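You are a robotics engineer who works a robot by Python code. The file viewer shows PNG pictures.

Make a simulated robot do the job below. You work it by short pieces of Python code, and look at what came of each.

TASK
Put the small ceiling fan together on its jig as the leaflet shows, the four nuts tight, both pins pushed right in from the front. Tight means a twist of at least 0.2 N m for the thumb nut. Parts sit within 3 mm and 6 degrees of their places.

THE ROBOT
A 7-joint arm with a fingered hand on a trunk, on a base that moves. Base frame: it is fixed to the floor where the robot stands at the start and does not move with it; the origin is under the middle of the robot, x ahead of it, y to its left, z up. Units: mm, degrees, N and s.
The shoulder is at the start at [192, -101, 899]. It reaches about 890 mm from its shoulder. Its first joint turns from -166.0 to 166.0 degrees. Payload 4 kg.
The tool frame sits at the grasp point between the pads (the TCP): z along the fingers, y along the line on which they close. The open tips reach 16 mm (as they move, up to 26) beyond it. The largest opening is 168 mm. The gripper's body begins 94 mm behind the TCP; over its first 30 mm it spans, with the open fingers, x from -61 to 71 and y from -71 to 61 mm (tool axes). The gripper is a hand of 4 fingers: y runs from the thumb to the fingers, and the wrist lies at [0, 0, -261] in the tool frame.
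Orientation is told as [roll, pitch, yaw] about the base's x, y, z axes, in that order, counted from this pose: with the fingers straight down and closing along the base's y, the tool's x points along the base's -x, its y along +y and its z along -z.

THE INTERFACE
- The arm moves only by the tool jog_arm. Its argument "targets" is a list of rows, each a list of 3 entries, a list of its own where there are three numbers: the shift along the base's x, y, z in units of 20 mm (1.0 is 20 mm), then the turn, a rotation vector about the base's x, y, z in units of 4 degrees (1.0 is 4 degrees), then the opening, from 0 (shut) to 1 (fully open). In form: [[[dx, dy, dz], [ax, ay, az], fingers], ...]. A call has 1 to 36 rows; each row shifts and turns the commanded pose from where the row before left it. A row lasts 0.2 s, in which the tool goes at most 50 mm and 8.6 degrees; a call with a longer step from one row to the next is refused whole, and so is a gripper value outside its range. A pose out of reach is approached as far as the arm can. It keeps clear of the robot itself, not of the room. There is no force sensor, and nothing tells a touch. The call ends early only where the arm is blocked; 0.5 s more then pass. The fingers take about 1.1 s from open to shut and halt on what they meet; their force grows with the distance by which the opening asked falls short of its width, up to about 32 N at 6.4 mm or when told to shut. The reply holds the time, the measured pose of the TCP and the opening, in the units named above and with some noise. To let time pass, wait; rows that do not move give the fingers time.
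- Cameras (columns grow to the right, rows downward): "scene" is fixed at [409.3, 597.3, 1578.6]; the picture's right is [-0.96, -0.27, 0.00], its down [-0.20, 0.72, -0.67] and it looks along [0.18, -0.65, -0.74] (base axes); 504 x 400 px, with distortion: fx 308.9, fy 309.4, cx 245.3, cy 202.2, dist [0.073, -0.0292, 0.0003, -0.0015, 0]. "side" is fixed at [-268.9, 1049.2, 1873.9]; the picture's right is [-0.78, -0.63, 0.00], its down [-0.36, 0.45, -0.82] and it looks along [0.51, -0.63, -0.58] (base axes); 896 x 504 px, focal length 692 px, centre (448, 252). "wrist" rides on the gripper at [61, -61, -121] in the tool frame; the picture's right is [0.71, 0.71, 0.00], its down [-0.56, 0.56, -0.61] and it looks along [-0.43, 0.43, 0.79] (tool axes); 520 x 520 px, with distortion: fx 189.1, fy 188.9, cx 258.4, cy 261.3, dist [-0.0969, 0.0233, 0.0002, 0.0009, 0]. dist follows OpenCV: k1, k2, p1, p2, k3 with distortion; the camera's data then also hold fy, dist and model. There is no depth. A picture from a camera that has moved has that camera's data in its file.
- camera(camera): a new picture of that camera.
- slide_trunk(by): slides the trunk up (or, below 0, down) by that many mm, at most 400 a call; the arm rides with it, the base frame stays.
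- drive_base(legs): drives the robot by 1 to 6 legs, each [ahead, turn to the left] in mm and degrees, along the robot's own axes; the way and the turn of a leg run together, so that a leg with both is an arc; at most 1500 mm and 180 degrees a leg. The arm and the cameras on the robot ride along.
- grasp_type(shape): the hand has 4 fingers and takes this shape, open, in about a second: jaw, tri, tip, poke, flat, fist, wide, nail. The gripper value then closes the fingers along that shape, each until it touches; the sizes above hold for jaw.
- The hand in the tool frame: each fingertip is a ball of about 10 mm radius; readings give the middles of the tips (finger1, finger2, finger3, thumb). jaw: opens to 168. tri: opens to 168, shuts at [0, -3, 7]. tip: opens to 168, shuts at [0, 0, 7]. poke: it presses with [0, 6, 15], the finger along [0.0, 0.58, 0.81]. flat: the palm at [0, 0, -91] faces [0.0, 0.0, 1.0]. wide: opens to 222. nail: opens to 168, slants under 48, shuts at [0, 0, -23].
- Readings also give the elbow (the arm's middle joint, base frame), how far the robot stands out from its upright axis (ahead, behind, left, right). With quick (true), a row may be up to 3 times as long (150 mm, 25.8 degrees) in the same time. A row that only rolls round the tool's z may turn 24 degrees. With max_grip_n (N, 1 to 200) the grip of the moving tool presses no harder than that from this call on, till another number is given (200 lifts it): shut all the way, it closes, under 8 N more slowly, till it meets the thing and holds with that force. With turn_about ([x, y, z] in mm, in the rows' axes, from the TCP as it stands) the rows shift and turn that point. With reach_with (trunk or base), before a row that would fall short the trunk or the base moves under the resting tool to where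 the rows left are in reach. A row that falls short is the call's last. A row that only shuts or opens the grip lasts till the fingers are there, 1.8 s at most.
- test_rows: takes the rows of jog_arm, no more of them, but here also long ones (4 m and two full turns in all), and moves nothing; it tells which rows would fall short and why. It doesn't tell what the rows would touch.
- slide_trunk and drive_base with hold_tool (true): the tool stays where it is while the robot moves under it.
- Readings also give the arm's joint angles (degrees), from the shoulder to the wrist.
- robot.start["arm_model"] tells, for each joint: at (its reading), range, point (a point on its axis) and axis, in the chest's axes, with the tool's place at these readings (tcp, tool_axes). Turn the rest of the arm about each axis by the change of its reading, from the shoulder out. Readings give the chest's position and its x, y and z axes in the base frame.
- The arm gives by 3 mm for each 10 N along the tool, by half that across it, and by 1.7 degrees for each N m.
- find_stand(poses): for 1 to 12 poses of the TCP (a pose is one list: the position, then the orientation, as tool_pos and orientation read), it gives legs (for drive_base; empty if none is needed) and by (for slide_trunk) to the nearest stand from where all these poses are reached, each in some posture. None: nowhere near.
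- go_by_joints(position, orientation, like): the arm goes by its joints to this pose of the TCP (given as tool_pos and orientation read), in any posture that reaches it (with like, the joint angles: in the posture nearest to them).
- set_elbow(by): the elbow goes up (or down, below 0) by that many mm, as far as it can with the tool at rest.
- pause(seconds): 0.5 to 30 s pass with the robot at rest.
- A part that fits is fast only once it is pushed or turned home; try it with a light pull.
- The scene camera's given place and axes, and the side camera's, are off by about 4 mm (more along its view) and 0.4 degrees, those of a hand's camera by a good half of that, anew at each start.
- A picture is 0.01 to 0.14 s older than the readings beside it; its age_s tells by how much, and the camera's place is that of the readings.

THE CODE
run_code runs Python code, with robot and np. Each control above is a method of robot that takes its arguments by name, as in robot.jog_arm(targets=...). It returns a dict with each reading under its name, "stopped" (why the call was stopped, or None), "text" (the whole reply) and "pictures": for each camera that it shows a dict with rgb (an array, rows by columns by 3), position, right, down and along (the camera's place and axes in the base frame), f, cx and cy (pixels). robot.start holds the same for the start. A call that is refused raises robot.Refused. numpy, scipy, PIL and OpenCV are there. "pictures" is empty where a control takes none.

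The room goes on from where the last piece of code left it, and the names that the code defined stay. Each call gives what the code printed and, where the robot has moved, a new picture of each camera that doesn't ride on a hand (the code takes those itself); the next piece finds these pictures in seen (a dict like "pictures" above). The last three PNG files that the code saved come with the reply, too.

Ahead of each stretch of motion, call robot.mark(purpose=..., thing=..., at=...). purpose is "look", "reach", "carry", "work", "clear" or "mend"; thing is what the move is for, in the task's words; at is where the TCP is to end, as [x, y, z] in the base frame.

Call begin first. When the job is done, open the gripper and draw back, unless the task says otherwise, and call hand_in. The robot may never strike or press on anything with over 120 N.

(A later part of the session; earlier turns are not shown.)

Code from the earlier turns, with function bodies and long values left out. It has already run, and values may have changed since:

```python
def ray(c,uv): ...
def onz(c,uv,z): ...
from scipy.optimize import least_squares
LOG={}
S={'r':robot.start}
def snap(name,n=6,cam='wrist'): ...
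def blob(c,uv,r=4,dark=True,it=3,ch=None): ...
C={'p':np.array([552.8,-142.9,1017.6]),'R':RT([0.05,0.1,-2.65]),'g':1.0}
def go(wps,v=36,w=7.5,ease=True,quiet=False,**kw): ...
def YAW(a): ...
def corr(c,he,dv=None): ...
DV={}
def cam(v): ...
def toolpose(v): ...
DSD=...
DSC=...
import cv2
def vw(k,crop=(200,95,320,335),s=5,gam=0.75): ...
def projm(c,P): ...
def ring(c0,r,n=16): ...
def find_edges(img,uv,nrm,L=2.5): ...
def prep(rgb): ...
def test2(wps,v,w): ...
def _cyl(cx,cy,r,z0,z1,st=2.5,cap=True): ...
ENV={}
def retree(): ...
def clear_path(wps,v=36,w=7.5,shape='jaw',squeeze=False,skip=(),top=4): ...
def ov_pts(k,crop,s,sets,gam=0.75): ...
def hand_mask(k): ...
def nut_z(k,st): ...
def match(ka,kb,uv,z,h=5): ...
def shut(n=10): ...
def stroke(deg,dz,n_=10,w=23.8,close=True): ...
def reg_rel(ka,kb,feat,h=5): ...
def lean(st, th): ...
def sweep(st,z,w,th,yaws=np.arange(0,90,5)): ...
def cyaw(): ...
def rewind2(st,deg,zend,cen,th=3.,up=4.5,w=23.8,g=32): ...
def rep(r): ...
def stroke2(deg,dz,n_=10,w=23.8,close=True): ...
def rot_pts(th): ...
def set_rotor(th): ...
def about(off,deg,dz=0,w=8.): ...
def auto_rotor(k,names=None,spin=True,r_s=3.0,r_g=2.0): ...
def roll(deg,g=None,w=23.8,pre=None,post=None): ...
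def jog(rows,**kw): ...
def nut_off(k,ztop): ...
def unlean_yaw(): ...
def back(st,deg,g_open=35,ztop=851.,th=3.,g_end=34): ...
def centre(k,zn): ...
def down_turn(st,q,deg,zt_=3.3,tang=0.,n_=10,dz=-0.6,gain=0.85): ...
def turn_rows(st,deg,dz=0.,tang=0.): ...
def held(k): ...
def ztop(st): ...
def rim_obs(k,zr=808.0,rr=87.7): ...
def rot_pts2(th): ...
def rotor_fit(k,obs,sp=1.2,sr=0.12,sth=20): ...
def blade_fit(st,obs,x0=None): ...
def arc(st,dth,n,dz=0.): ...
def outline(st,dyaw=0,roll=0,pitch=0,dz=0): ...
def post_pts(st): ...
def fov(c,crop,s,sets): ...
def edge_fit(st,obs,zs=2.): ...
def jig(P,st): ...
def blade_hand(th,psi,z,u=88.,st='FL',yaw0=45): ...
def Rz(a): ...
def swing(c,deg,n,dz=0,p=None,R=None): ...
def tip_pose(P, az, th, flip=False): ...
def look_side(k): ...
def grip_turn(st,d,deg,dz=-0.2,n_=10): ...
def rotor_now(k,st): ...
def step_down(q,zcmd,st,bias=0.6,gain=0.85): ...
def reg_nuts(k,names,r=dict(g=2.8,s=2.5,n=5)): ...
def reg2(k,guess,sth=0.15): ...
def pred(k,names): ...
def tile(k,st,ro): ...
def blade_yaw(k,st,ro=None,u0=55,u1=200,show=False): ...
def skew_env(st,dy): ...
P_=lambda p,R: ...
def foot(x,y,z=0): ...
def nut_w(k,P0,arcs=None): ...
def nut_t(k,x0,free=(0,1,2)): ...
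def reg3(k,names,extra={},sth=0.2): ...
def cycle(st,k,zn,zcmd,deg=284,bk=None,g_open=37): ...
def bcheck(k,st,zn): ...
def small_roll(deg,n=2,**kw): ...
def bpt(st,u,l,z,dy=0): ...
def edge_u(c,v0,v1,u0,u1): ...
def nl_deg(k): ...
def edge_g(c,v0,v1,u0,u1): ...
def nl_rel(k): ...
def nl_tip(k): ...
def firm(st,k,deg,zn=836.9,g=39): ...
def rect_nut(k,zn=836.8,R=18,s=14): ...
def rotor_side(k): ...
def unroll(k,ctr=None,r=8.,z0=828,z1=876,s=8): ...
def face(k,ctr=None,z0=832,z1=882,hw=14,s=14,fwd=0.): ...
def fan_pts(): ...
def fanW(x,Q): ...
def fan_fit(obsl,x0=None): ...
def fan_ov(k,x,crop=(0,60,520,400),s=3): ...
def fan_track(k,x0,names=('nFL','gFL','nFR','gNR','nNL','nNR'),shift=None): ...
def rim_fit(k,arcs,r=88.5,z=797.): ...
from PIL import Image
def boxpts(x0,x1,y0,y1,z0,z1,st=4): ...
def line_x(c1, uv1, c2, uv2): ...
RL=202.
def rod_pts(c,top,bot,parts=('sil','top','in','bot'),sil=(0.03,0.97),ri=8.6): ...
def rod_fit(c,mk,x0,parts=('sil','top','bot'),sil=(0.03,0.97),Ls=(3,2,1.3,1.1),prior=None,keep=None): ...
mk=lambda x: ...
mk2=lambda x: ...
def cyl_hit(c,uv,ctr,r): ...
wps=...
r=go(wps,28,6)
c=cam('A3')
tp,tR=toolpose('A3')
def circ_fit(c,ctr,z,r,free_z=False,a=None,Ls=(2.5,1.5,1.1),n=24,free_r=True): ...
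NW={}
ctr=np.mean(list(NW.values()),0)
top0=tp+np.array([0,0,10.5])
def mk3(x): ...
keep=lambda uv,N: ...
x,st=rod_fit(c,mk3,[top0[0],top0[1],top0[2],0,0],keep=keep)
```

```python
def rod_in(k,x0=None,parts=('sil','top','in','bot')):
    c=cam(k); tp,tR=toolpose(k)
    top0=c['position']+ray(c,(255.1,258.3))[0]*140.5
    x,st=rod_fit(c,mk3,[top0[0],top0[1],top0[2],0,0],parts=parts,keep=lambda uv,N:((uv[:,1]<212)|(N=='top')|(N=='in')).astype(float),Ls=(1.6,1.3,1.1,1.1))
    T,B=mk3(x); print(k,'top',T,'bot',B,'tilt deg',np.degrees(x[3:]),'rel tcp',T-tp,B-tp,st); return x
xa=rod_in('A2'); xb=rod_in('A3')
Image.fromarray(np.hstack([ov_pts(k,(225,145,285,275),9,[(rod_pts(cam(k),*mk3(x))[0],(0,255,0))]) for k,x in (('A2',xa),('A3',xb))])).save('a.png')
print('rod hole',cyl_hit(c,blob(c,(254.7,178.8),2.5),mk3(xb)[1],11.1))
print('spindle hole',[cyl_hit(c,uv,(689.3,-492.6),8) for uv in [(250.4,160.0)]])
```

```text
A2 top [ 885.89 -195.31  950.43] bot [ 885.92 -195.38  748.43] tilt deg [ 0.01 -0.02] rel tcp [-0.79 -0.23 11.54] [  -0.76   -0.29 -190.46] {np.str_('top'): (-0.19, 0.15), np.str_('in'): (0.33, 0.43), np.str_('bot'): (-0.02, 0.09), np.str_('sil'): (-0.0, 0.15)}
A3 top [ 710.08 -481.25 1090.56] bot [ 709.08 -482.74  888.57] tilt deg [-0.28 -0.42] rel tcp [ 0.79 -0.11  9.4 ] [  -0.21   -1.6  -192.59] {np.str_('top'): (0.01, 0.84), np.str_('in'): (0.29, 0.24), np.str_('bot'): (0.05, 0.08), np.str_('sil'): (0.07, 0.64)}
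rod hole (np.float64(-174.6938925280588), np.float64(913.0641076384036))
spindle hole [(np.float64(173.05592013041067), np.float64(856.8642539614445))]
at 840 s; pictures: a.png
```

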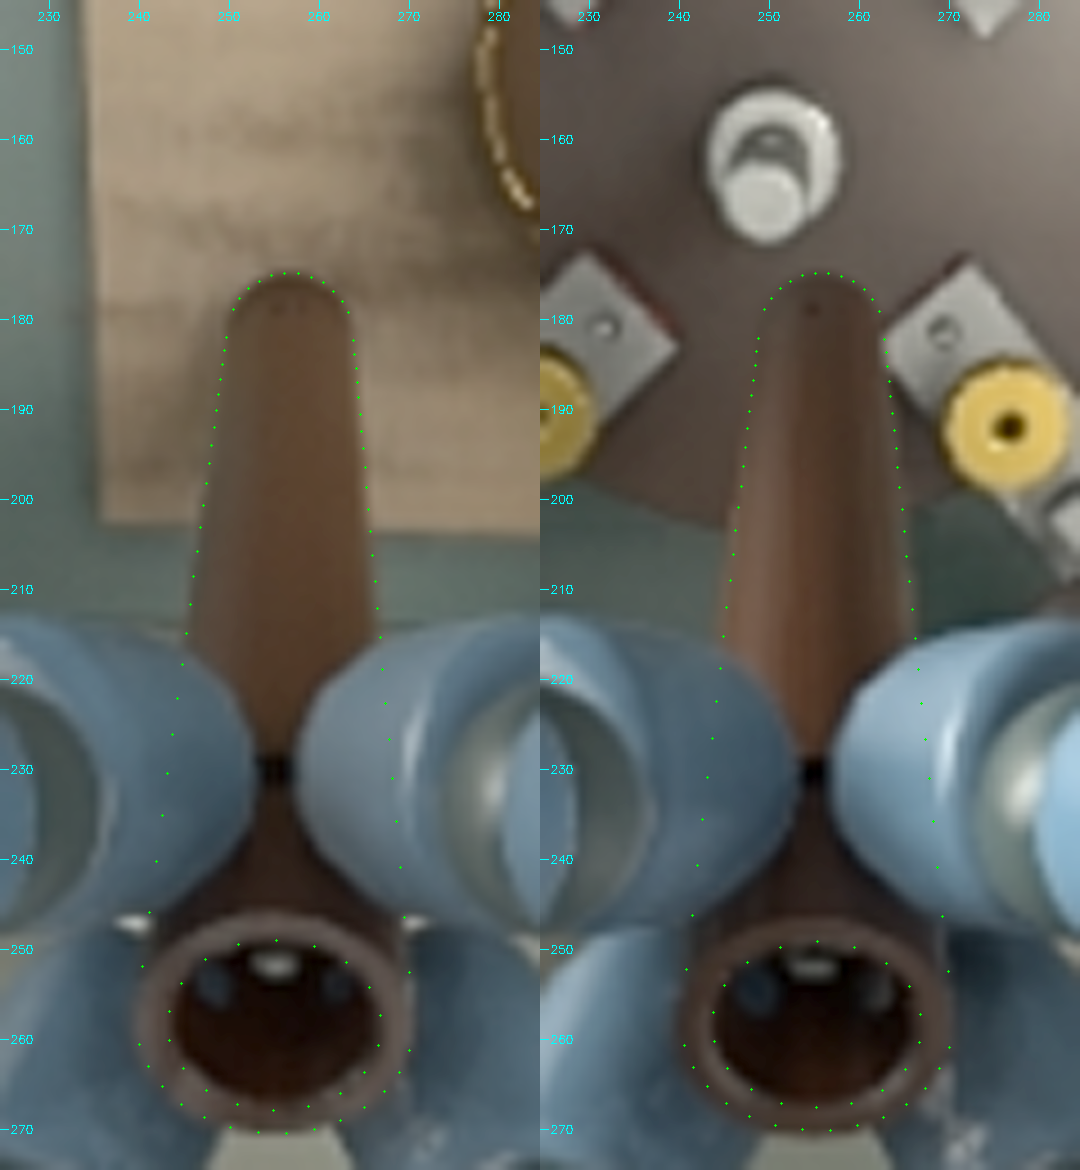

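```python
SP_OFF=np.array([689.1,-492.6])-ctr
def rod_vs_spindle(k):
    c=cam(k); tp,tR=toolpose(k); NW={}
    for nm in ('NR','NL','FR','FL'):
        p=np.r_[NW0[nm],836.8]; uv=blob(c,projm(c,p)[0],3.0); p=onz(c,uv,836.8)
        x,e=circ_fit(c,p,836.8,13); NW[nm]=x[:2]
    ct=np.mean(list(NW.values()),0); print('nuts',ct,[round(np.linalg.norm(v-ct),1) for v in NW.values()],np.round([np.degrees(np.arctan2(*(v-ct)[::-1]))%90-45 for v in NW.values()],1))
    top=tp+tR@np.array([0,0,-11.5]); top[:2]=onz(c,(255.1,258.3),top[2])[:2]
    m=lambda x:mk3([*top,x[0],x[1]])
    x,st=rod_fit(c,m,[-0.003,-0.007],parts=('sil','bot'),sil=(.3,.97),keep=lambda uv,N:(uv[:,1]<210).astype(float),Ls=(2,1.3,1.1))
    T,B=m(x); print('tcp',tp,'top',T,'bot',B,'tilt',np.degrees(x),'spindle-bot',ct+SP_OFF-B[:2],st)
    return ov_pts(k,(205,125,305,275),7,[(rod_pts(c,T,B)[0],(0,255,0)),(ring((*(ct+SP_OFF),834),13,30)[0],(255,0,0))])
NW0=dict(NW)
r=go([dict(d=[-19.5,-9.9,-10],R=YAW(-46))],12,6)
snap('A4',6); DV['A4']=np.zeros(6)
Image.fromarray(rod_vs_spindle('A4')).save('a.png')
```

```text
t 840.9 pos [690.9, -488.8, 1067.1] ori [0.1, 0.0, -46.2] err [ 2.4  1.1 -0.9] [ 0.07 -0.07 -0.2 ] w 19.1 q [1.2, 47.3, 31.9, 58.2, -61.5, 89.9, -33.4] cz 1089.0
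nuts [ 689.32 -491.63] [np.float64(72.3), np.float64(72.6), np.float64(72.4), np.float64(72.2)] [-1.8 -1.9 -1.9 -1.9]
tcp [ 690.54 -488.82 1069.39] top [ 689.37 -488.93 1080.89] bot [ 689.97 -491.15  878.9 ] tilt [ 0.17 -0.63] spindle-bot [-1.39 -0.25] {np.str_('bot'): (-0.16, 0.66), np.str_('sil'): (-0.1, 0.5)}
at 841 s; pictures: scene, side, a.png
```

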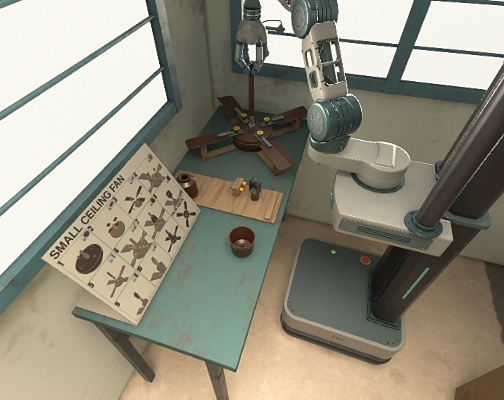

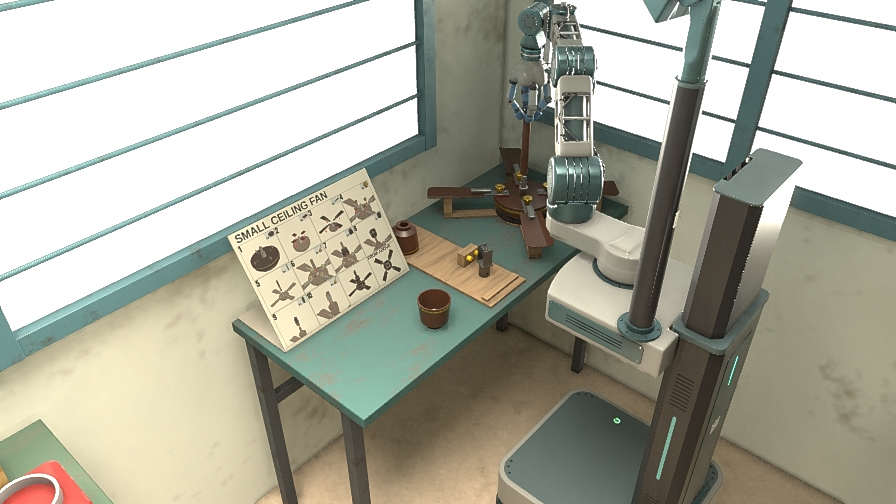

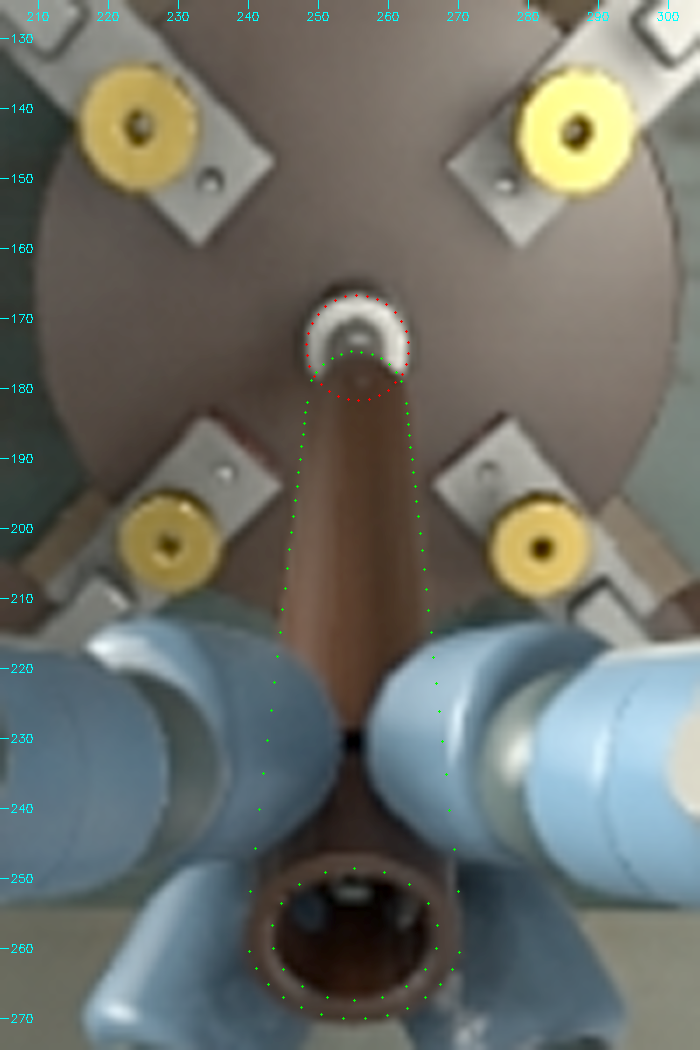

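```python
r=go([dict(d=[-1.6,-0.4,-2],v=4),dict(d=[0,0,-14],v=6)],6,6)
snap('A5',6); DV['A5']=np.zeros(6)
Image.fromarray(rod_vs_spindle('A5')).save('a.png'); print(r['fingertips'])
```

```text
t 842.2 pos [689.6, -488.7, 1054.1] ori [0.0, 0.0, -46.3] err [2.7 1.6 2.1] [ 0.  -0.  -0.3] w 18.5 q [-4.7, 55.3, 36.6, 53.4, -66.5, 90.0, -30.4] cz 1089.0
nuts [ 690.38 -492.31] [np.float64(72.2), np.float64(72.4), np.float64(72.3), np.float64(72.1)] [-1.9 -2.  -1.9 -1.9]
tcp [ 689.42 -490.73 1054.46] top [ 688.25 -490.85 1065.96] bot [ 687.52 -492.31  863.96] tilt [-0.21 -0.41] spindle-bot [2.13 0.24] {np.str_('bot'): (0.2, 0.58), np.str_('sil'): (0.05, 0.48)}
[[14.4, 0.5, 7.1], [-0.2, 14.5, 5.3], [-16.2, 0.1, 4.4], [-0.5, -14.4, 4.9]]
at 842 s; pictures: scene, side, a.png
```

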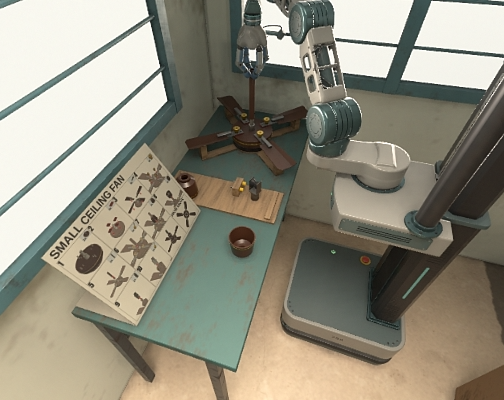

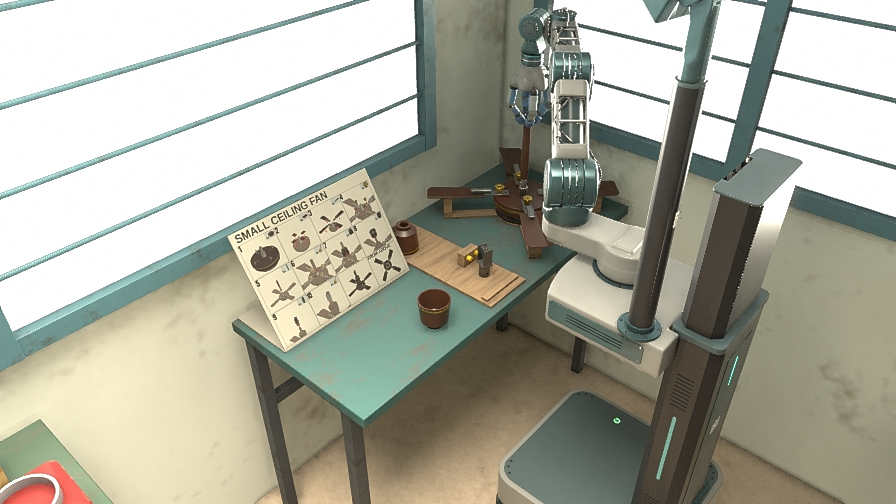

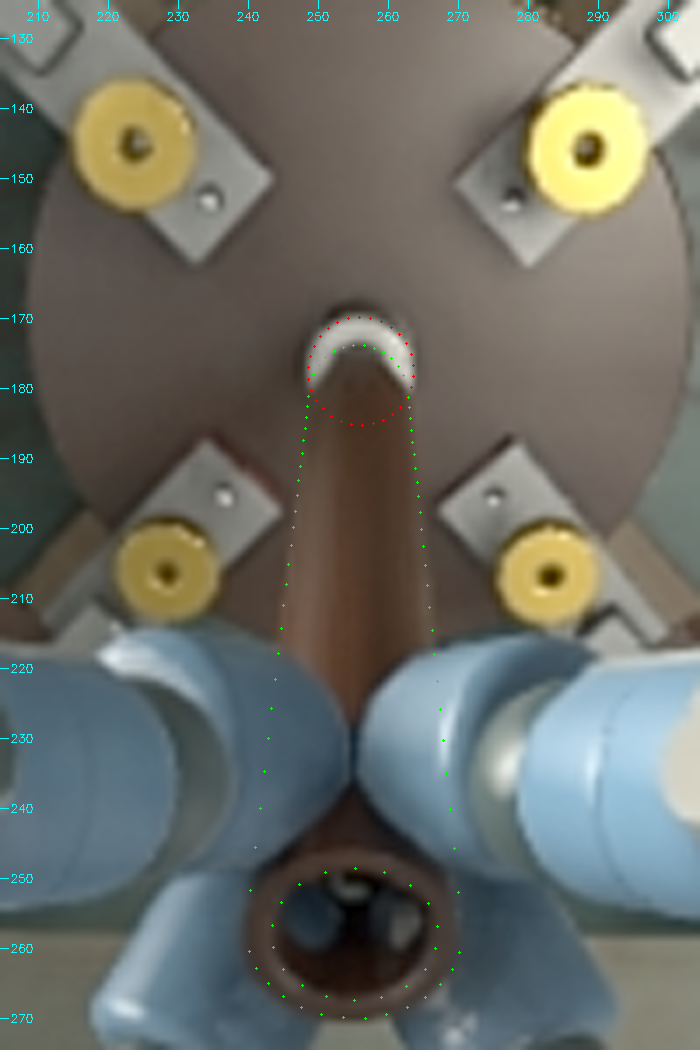

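```python
snap('sd33',10,'side'); snap('sc33',10,'scene')
cs=corr(LOG['sd33'],np.zeros(6),DSD); cc=corr(LOG['sc33'],np.zeros(6),DSC)
ax=[(np.array([[690,-492.6,z] for z in (809,834,857,872.5)]),(0,255,0))]
Image.fromarray(np.hstack([fov(cs,(500,160,550,215),14,ax),fov(cc,(230,90,275,145),14,ax)])).save('a.png')
Image.fromarray(np.hstack([vw(k,(232,222,280,276),10,0.6) for k in ('A3','A4','A5')])).save('b.png')
Image.fromarray(np.hstack([vw(k,(240,160,272,196),15,0.6) for k in ('A3','A4','A5')])).save('c.png')
print(robot.jog_arm.__doc__ if False else '', S['r']['text'])
```

```text
time_s: 842.2
tool_pos: [689.6, -488.7, 1054.1]
orientation: [0.0, 0.0, -46.3]
grip_width: 18.5
shape: jaw
fingertips: [[14.4, 0.5, 7.1], [-0.2, 14.5, 5.3], [-16.2, 0.1, 4.4], [-0.5, -14.4, 4.9]]
joint angles: [-4.7, 55.3, 36.6, 53.4, -66.5, 90.0, -30.4]
elbow: [488.5, -337.5, 1279.3]
joints allow a turn about the tool's z of: [330.0, -160.0]
trunk travel left (down, up): [-574.0, 16.0]
robot x, y, heading: [150.6, -192.0, -2.5]
stands out: [609.0, 255.0, 267.0, 338.0]
chest position: [153.7, -192.2, 1089.0]
chest axes: [[0.999, -0.0456, -0.0001], [0.0456, 0.999, 0.0002], [0.0001, -0.0002, 1.0]]
at 842 s; pictures: a.png, b.png, c.png
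```

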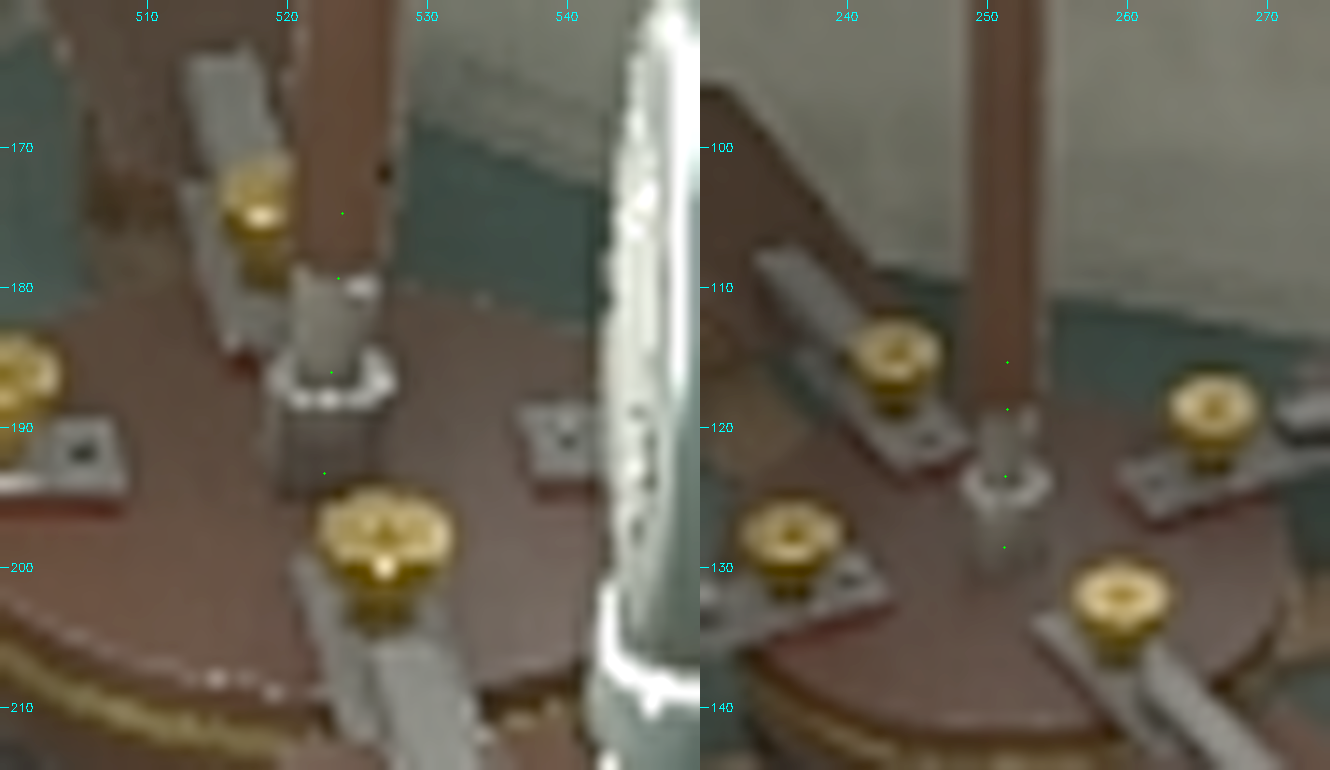

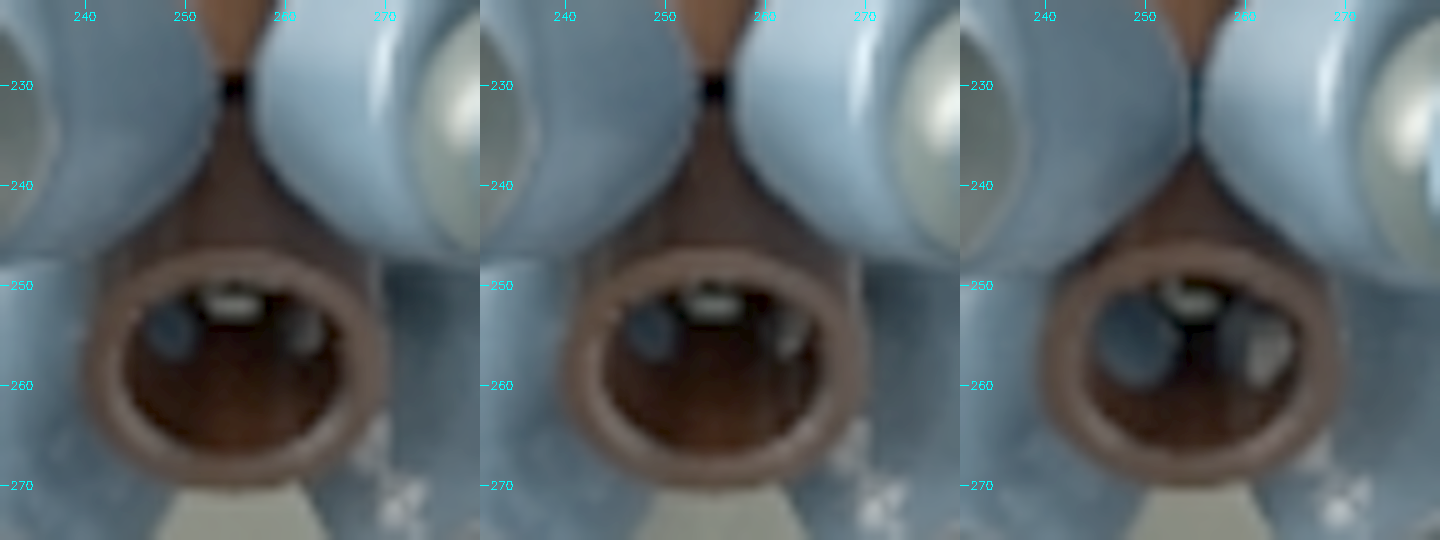

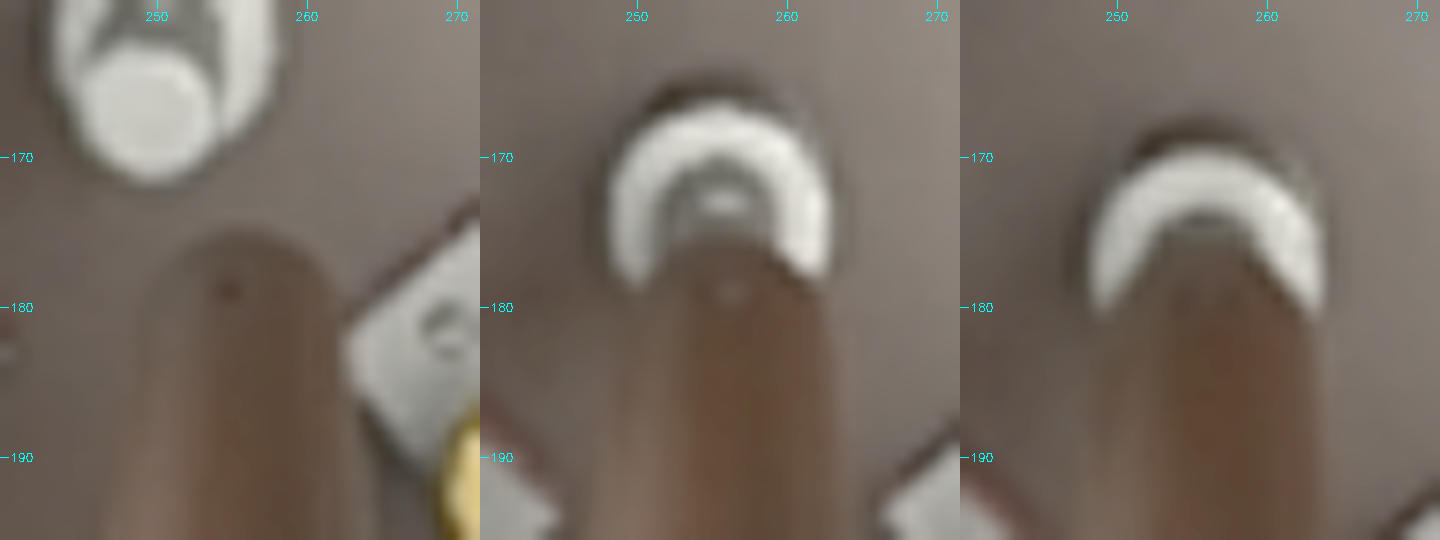

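```python
r=go([dict(d=[0.3,-1.0,-24],v=9),dict(d=[0,0,-7],v=4)],8,6)
snap('A6',6); DV['A6']=np.zeros(6); snap('sd34',8,'side'); snap('sc34',8,'scene')
Image.fromarray(np.hstack([rod_vs_spindle('A6')])).save('b.png'); print(r['fingertips'])
cs=corr(LOG['sd34'],np.zeros(6),DSD); cc=corr(LOG['sc34'],np.zeros(6),DSC)
Image.fromarray(np.hstack([fov(cs,(500,160,550,215),14,ax),fov(cc,(230,90,275,145),14,ax)])).save('a.png')
```

```text
t 844.2 pos [688.2, -490.2, 1023.4] ori [0.0, 0.0, -46.3] err [1.  1.1 2.4] [ 0.  -0.  -0.3] w 18.5 q [-13.2, 66.0, 45.3, 44.7, -72.5, 90.0, -26.6] cz 1089.0
nuts [ 690.51 -491.18] [np.float64(72.6), np.float64(73.0), np.float64(73.0), np.float64(72.2)] [-2.1 -1.8 -1.5 -2.2]
tcp [ 687.93 -490.69 1024.97] top [ 686.76 -490.8  1036.47] bot [ 687.56 -491.73  834.48] tilt [ 0.23 -0.26] spindle-bot [2.21 0.79] {np.str_('bot'): (0.01, 0.32), np.str_('sil'): (-0.04, 0.49)}
[[14.4, 0.5, 7.1], [-0.2, 14.5, 5.3], [-16.2, 0.1, 4.4], [-0.5, -14.4, 4.9]]
at 844 s; pictures: scene, side, b.png, a.png
```

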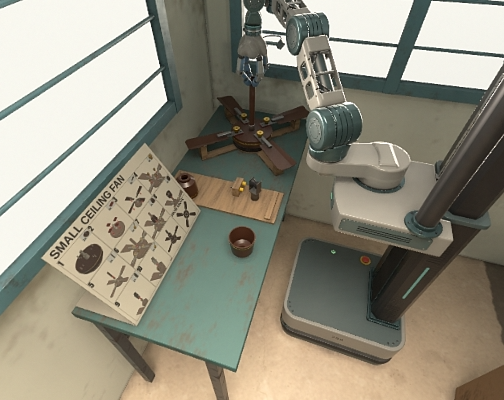

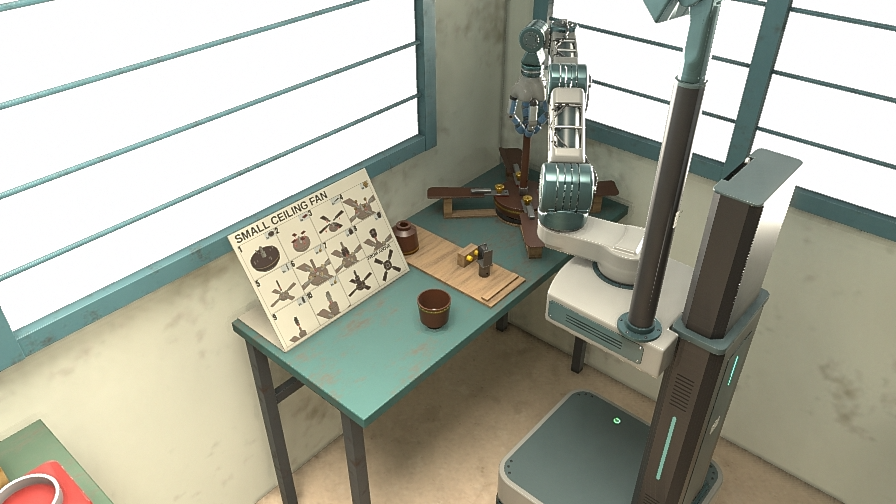

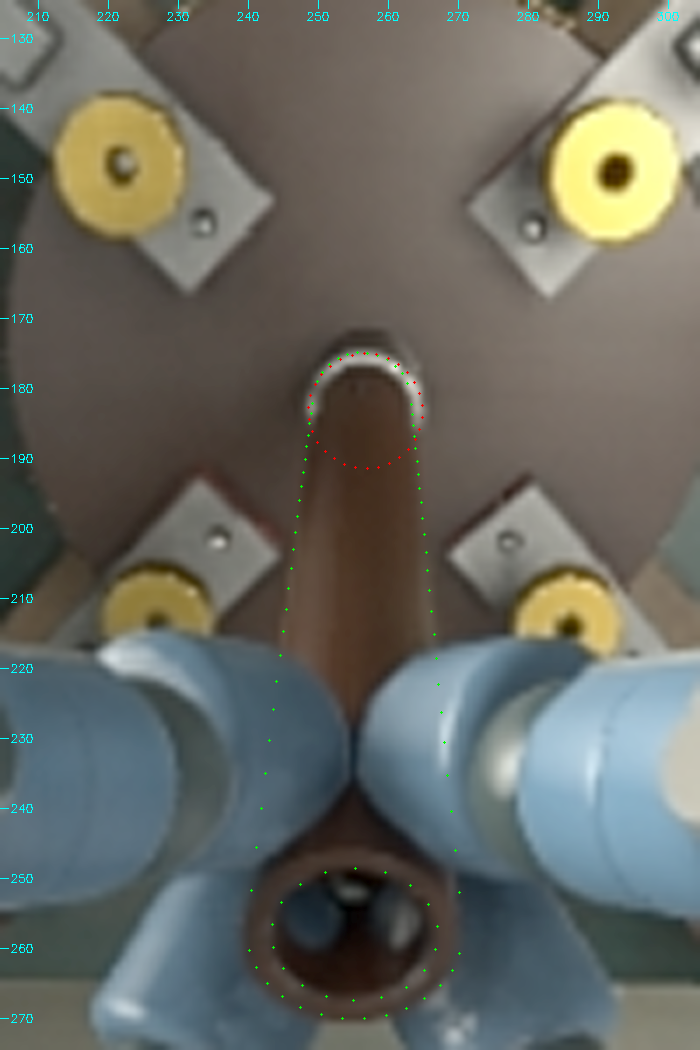

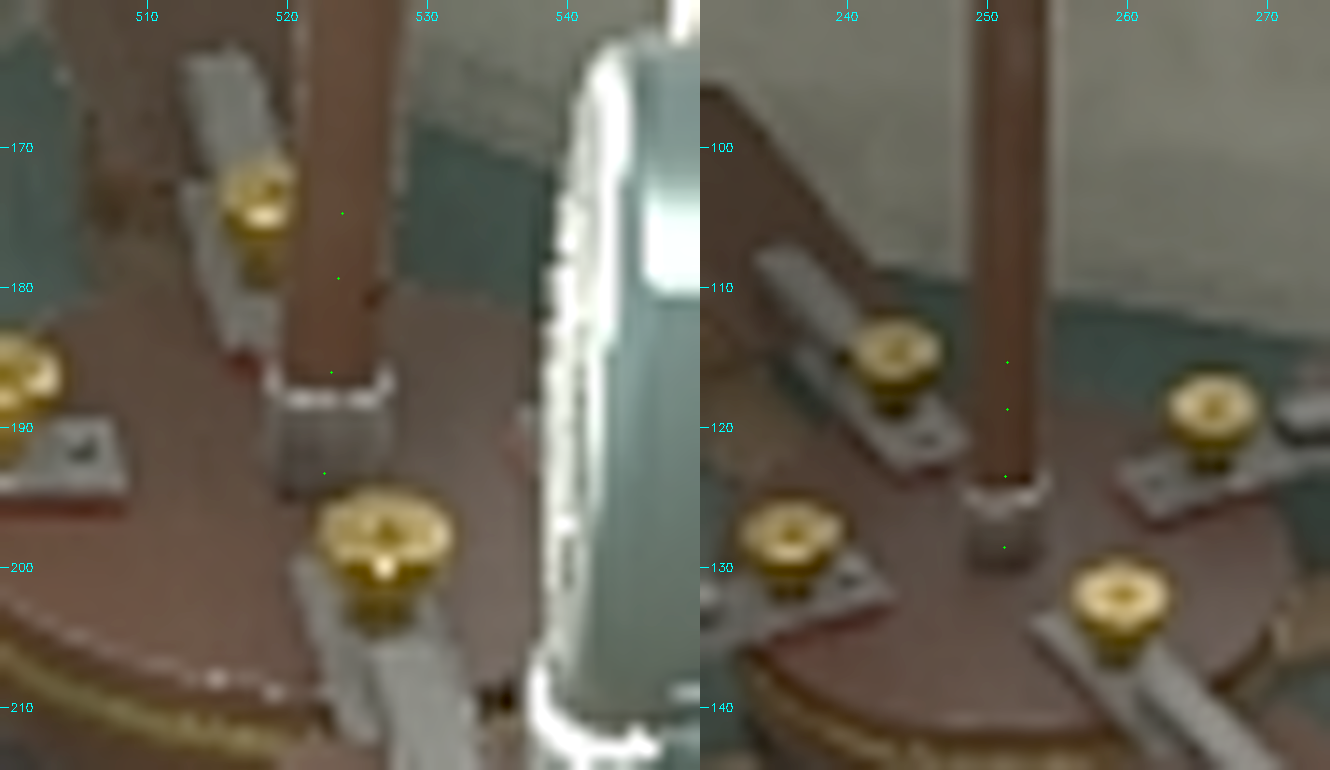

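```python
robot.mark(purpose='work',thing='downrod',at=[689,-491,1019])
r=go([dict(d=[0.8,-0.3,-6],v=3)],3,6)
snap('A7',6); DV['A7']=np.zeros(6); snap('sd35',8,'side'); snap('sc35',8,'scene'); print(r['fingertips'])
cs=corr(LOG['sd35'],np.zeros(6),DSD); cc=corr(LOG['sc35'],np.zeros(6),DSC)
Image.fromarray(np.hstack([fov(cs,(500,160,550,215),14,ax),fov(cc,(230,90,275,145),14,ax)])).save('a.png')
Image.fromarray(np.vstack([np.hstack([vw(k,(232,222,280,276),10,0.6) for k in ('A5','A6','A7')]),np.hstack([vw(k,(240,165,272,196),15,0.6) for k in ('A5','A6','A7')])])).save('b.png')
for k in ('A3','A4','A5','A6','A7'):
    c=cam(k); a=onz(c,blob(c,projm(c,np.r_[NW0['NR'],836.8])[0],3),836.8); b=onz(c,blob(c,projm(c,np.r_[NW0['NL'],836.8])[0],3),836.8)
    a=circ_fit(c,a,836.8,13)[0]; b=circ_fit(c,b,836.8,13)[0]; s_=np.linalg.norm(a[:2]-b[:2]); print(k,s_,836.8+(c['position'][2]-836.8)*102.3/s_-121)
```

```text
t 845.6 pos [688.6, -491.0, 1023.4] ori [0.0, -0.3, -46.3] err [0.6 0.6 8.4] [-0.22 -0.21 -0.3 ] w 18.9 q [-15.2, 68.0, 45.4, 44.4, -68.5, 90.0, -30.7] cz 1086.4
[[14.1, -0.7, 4.9], [-0.4, 15.3, 4.0], [-16.2, 0.1, 4.4], [-0.5, -14.4, 4.9]]
A3 102.37376203754961 1080.3752105257886
A4 102.60854204371314 1067.6778015006746
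A5 102.36388609590014 1053.581083876105
A6 102.70789091078147 1023.1140650292664
A7 102.79179698434599 1022.2631133910954
at 846 s; pictures: scene, side, a.png, b.png
```

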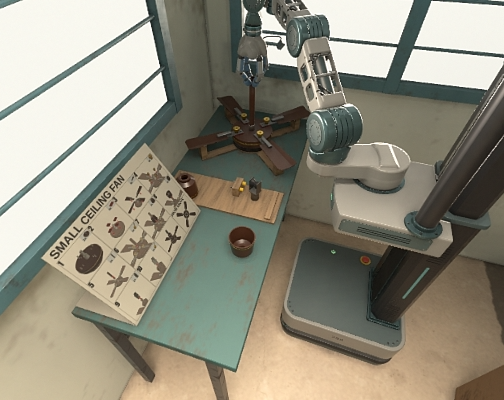

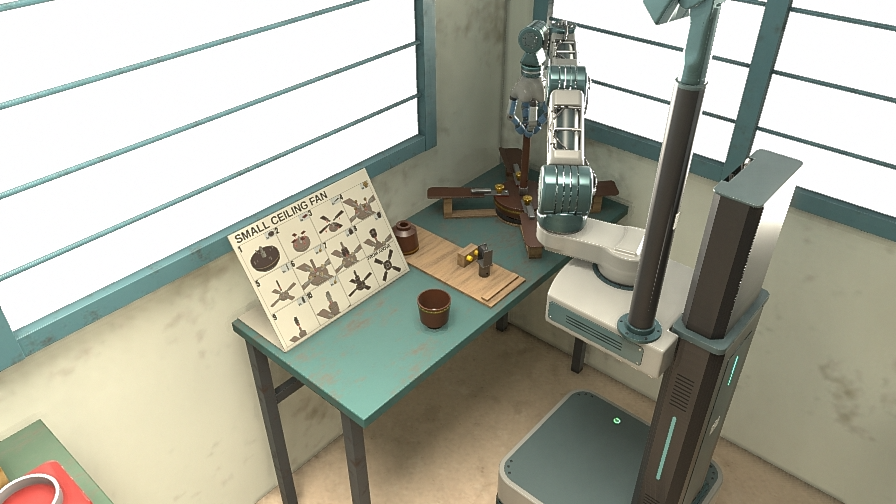

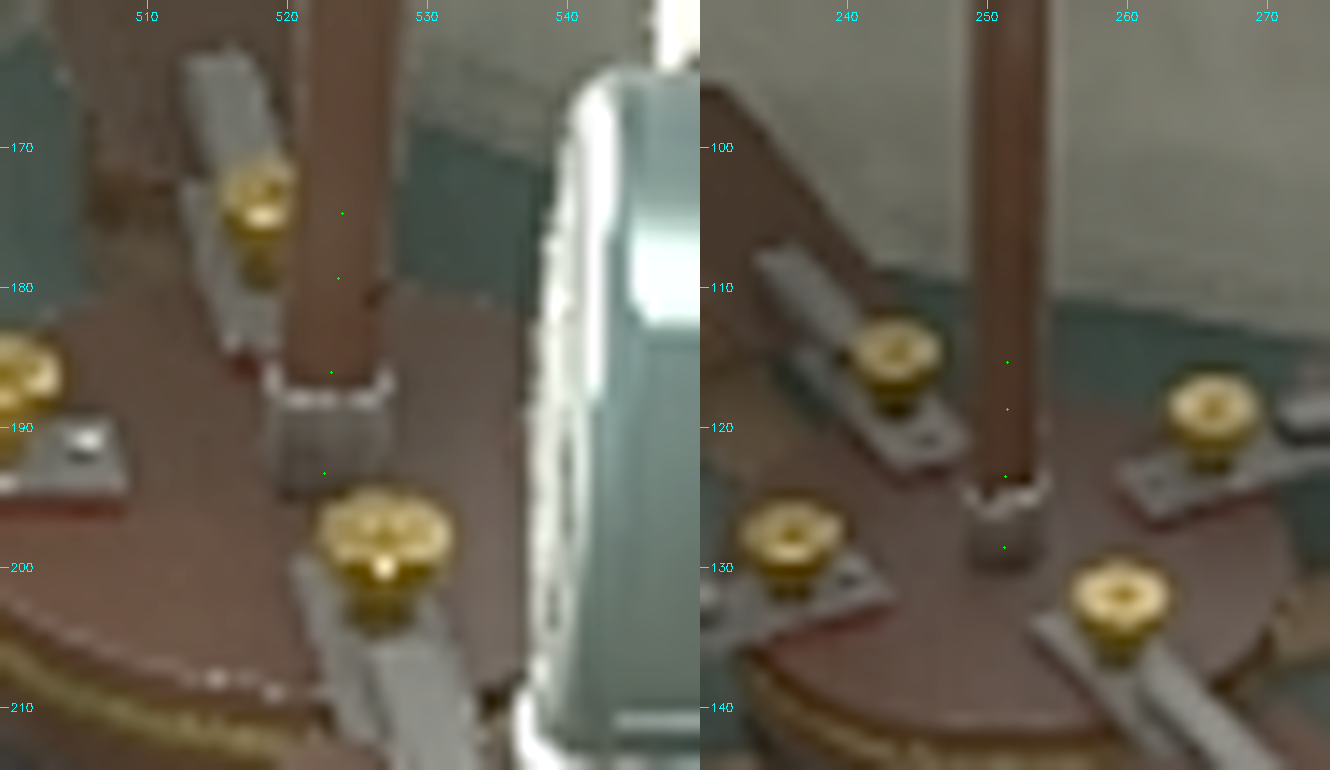

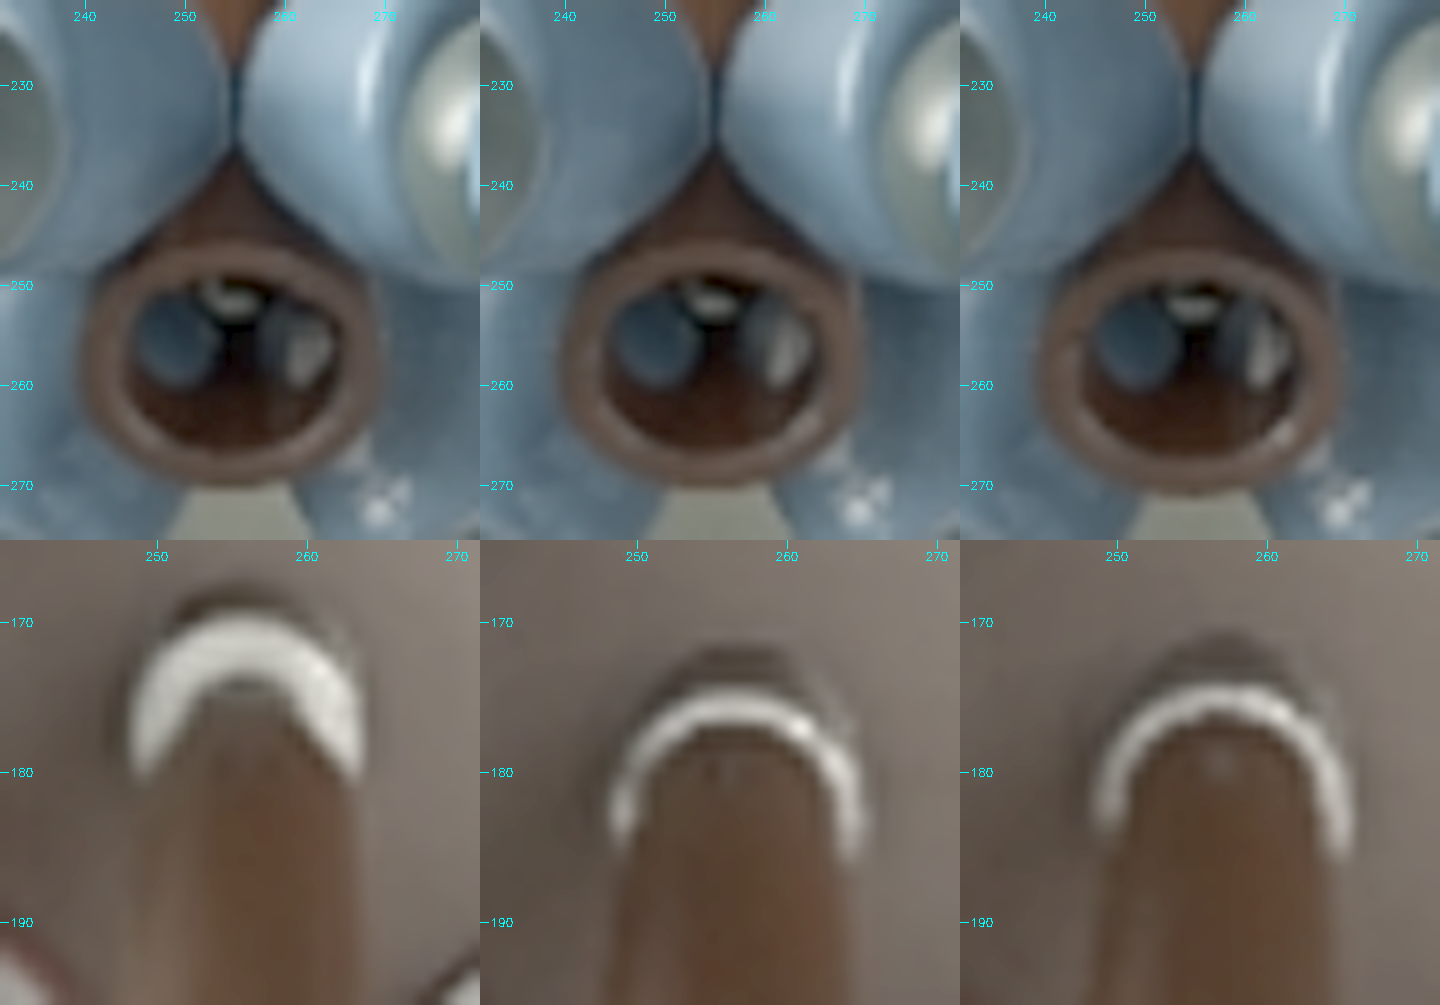

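```python
PIN2=np.array([638,-197.5,779.])
out=[]
for k in LOG:
    if k.startswith('sd') or k.startswith('sc'): continue
    try: c=cam(k)
    except Exception as e: continue
    if c['rgb'].shape[0]!=520: continue
    P=np.array([645,-182,779.]); d=P-c['position']
    if d@c['along']<0.3*np.linalg.norm(d): continue
    uv=projm(c,P)[0]
    if not(5<uv[0]<515 and 5<uv[1]<330): continue
    out.append((int(np.linalg.norm(d)),k,int(np.degrees(np.arctan2(-d[1],-d[0]))),int(np.degrees(np.arcsin(-d[2]/np.linalg.norm(d)))),uv.astype(int).tolist()))
out.sort()
print(out[:60])
ims=[]
for o in out[:24]:
    c=cam(o[1]); u,v=o[4]; h=int(189*55/o[0])
    p=cv2.getRectSubPix(c['rgb'],(2*h,2*h),(float(u),float(v))); p=cv2.resize(p,(300,300),interpolation=cv2.INTER_CUBIC); p=(255*(p/255.)**.75).astype('uint8'); cv2.putText(p,o[1],(5,20),0,.6,(0,255,255),2); ims.append(p)
Image.fromarray(np.vstack([np.hstack(ims[i:i+6]) for i in range(0,24,6)])).save('a.png')
```

```text
[(130, 'o2', -33, 80, [231, 87]), (140, 'q4', -123, 44, [496, 103]), (142, 'q3', -124, 44, [491, 110]), (143, 'q5', -124, 45, [480, 113]), (151, 'z3', -14, 39, [105, 156]), (159, 'q2', -122, 49, [447, 110]), (173, 'o3', 23, 78, [214, 130]), (182, 'z1', -49, 66, [159, 120]), (190, 'z2', -42, 60, [141, 144]), (196, 'e5', 155, 32, [405, 283]), (197, 'e2', 155, 33, [404, 283]), (197, 'e4', 155, 33, [404, 282]), (197, 'z0', -35, 56, [137, 175]), (198, 'e3', 156, 33, [407, 280]), (204, 'c2', 142, 31, [386, 300]), (205, 'c3', 142, 31, [390, 298]), (208, 'e1', 156, 37, [392, 269]), (220, 'o1', -18, 81, [228, 102]), (227, 'i7', 136, 28, [90, 281]), (227, 'i8', 136, 28, [90, 281]), (229, 'c1', 143, 39, [367, 273]), (229, 'i6', 137, 28, [92, 281]), (229, 'q6', -138, 67, [344, 143]), (230, 'i10', 137, 31, [91, 279]), (230, 'i9',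 137, 31, [91, 279]), (234, 'i5', 136, 30, [97, 275]), (236, 'i1', 137, 35, [105, 268]), (236, 'i2', 137, 35, [105, 268]), (236, 'i3', 137, 35, [105, 268]), (240, 'k1', -94, 73, [312, 60]), (244, 'i11', 132, 27, [53, 282]), (254, 'h3', 129, 24, [54, 301]), (256, 'h2', 129, 24, [56, 299]), (257, 'q1', -123, 66, [355, 114]), (259, 'h4', 129, 26, [64, 293]), (262, 'c4', 142, 48, [352, 243]), (266, 'e6', 155, 51, [357, 227]), (266, 'h1', 129, 28, [73, 283]), (267, 'h5', 129, 29, [78, 280]), (303, 'a1', 141, 38, [279, 304]), (304, 'q11', -89, 34, [119, 293]), (305, 'q10', -89, 34, [121, 293]), (309, 'q9', -89, 35, [122, 289]), (312, 'q8', -89, 36, [126, 286]), (314, 'q7', -89, 36, [124, 284]), (318, 'j5', 126, 50, [221, 262]), (329, 'yd', -106, 32, [459, 261]), (354, 'yc', -103, 31, [393, 305]), (355, 'yj', -51, 30, [7, 225]), (355, 'yp', -52, 29, [15, 236]), (357, 'b4', -86, 29, [462, 265]), (357, 'b5', -86, 29, [462, 265]), (364, 'l8', -83, 28, [435, 289]), (366, 'l7', -83, 29, [433, 286]), (366, 'ye', -99, 30, [355, 327]), (370, 'l6', -83, 30, [428, 283]), (370, 'xbb', -80, 30, [160, 327]), (370, 'xdb', -80, 30, [160, 327]), (371, 'xcb', -80, 30, [161, 328]), (371, 'xeb', -80, 30, [161, 327])]
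at 846 s; pictures: a.png
```

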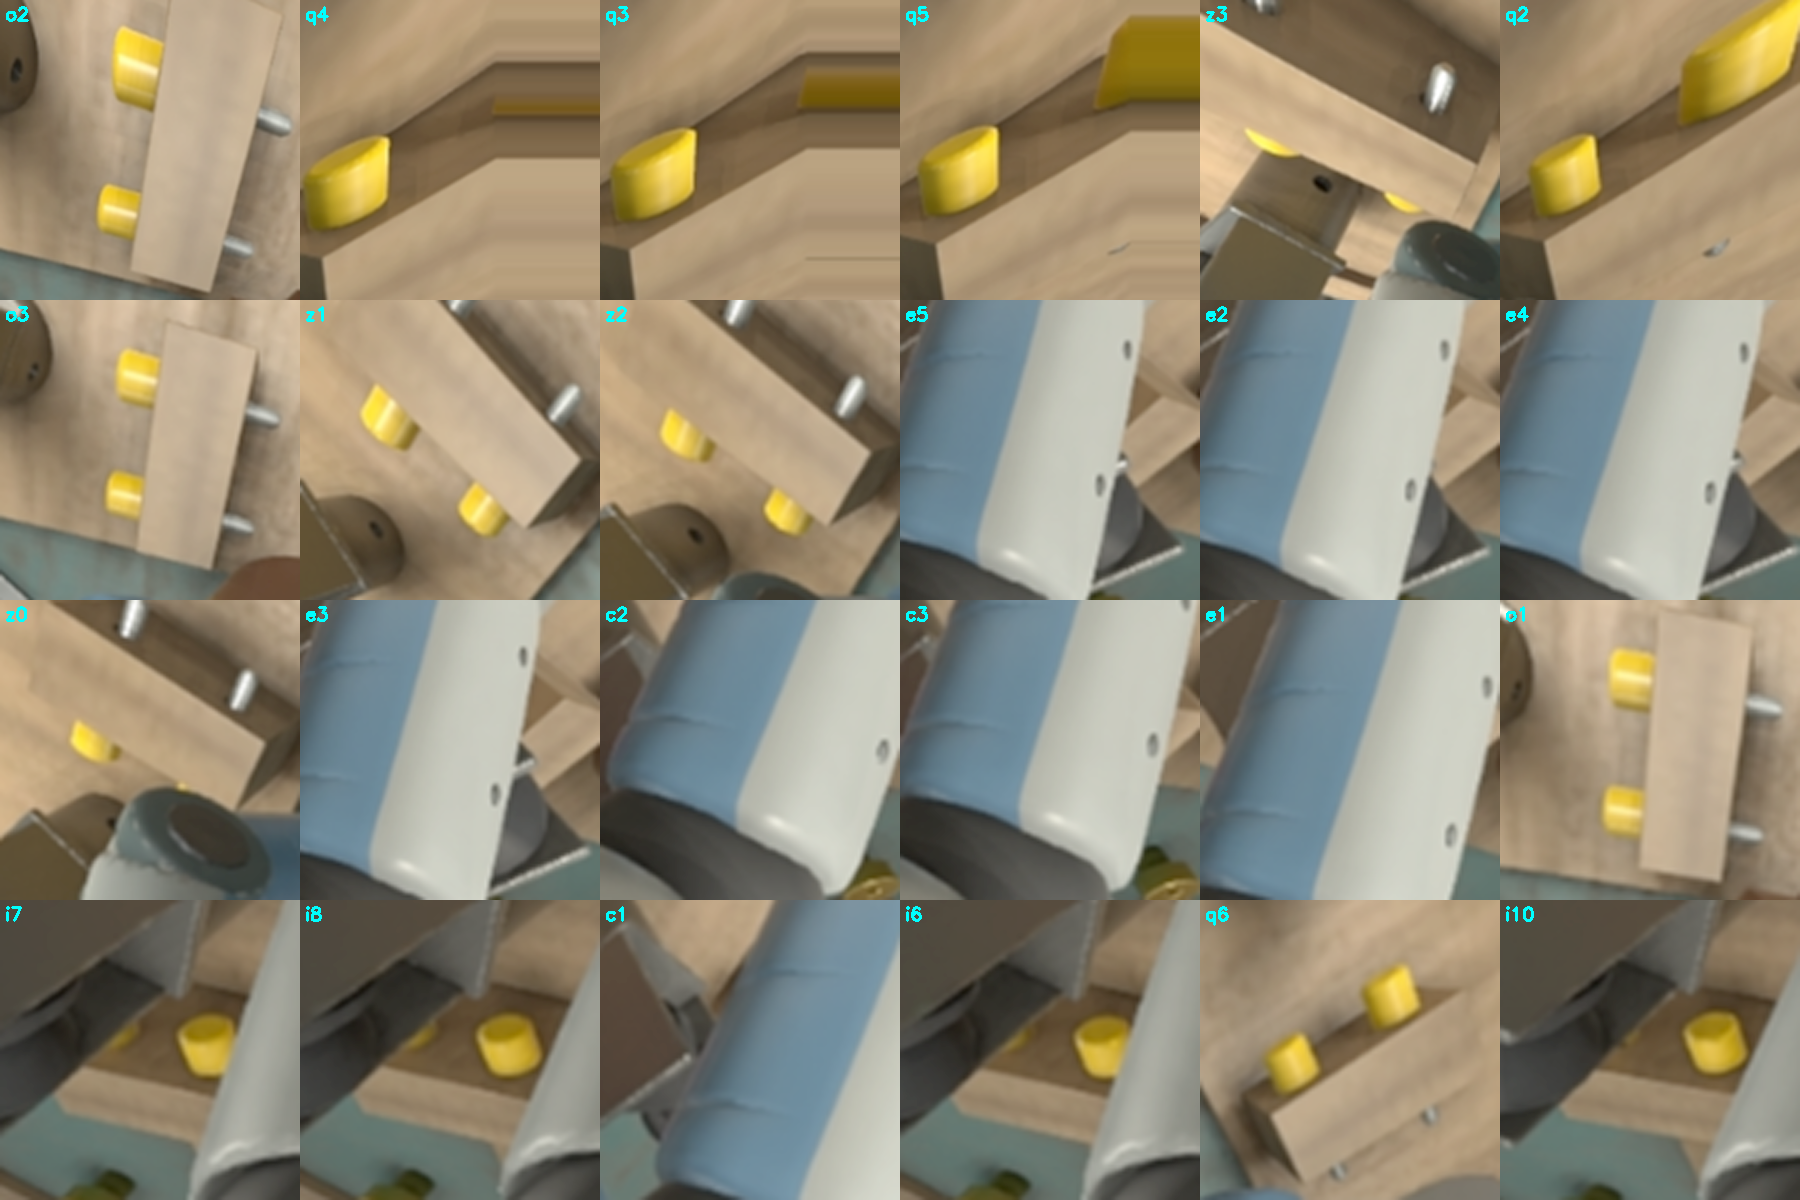

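```python
def ortho(c,x0,x1,y0,y1,z,s=8,name='',gam=.75,st=5):
    X,Y=np.meshgrid(np.arange(x0,x1,1/s),np.arange(y1,y0,-1/s)); W=np.c_[X.ravel(),Y.ravel(),np.full(X.size,z)]
    uv=projm(c,W).astype('float32'); im=cv2.remap(c['rgb'],uv[:,0].reshape(X.shape),uv[:,1].reshape(X.shape),cv2.INTER_CUBIC); im=(255*(im/255.)**gam).astype('uint8')
    for x in range(int(np.ceil(x0/st))*st,int(x1),st): u=int((x-x0)*s); cv2.line(im,(u,0),(u,8),(0,255,255),1); (x%(2*st)==0) and cv2.putText(im,str(x),(u-12,20),0,.38,(0,255,255),1)
    for y in range(int(np.ceil(y0/st))*st,int(y1),st): v=int((y1-y)*s); cv2.line(im,(0,v),(8,v),(0,255,255),1); (y%(2*st)==0) and cv2.putText(im,str(y),(10,v+4),0,.38,(0,255,255),1)
    cv2.putText(im,name,(60,im.shape[0]-8),0,.6,(255,255,0),2); return im
Image.fromarray(np.hstack([ortho(cam(k),622,692,-222,-142,779,9,k) for k in ('o2','o3','o1')])).save('a.png')
Image.fromarray(np.hstack([ortho(cam(k),555,692,-222,-122,779,5,k) for k in ('q6','z1')])).save('b.png')
ims=[face(k,(589,-163),738,845,32,6) for k in ['z3','q4','q2','o2','c1','e1','i1','z1']]
Image.fromarray(np.vstack([np.hstack(ims[:4]),np.hstack(ims[4:])])).save('c.png')
for k in ('o1','o2','o3','q6','z1'): print(k,cam(k)['position'])
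```

```text
o1 [ 675.05 -192.26  996.93]
o2 [ 662.7  -193.84  908.12]
o3 [ 677.   -168.34  949.33]
q6 [ 579.16 -239.98  991.44]
z1 [ 692.09 -236.6   946.6 ]
at 846 s; pictures: a.png, b.png, c.png
```

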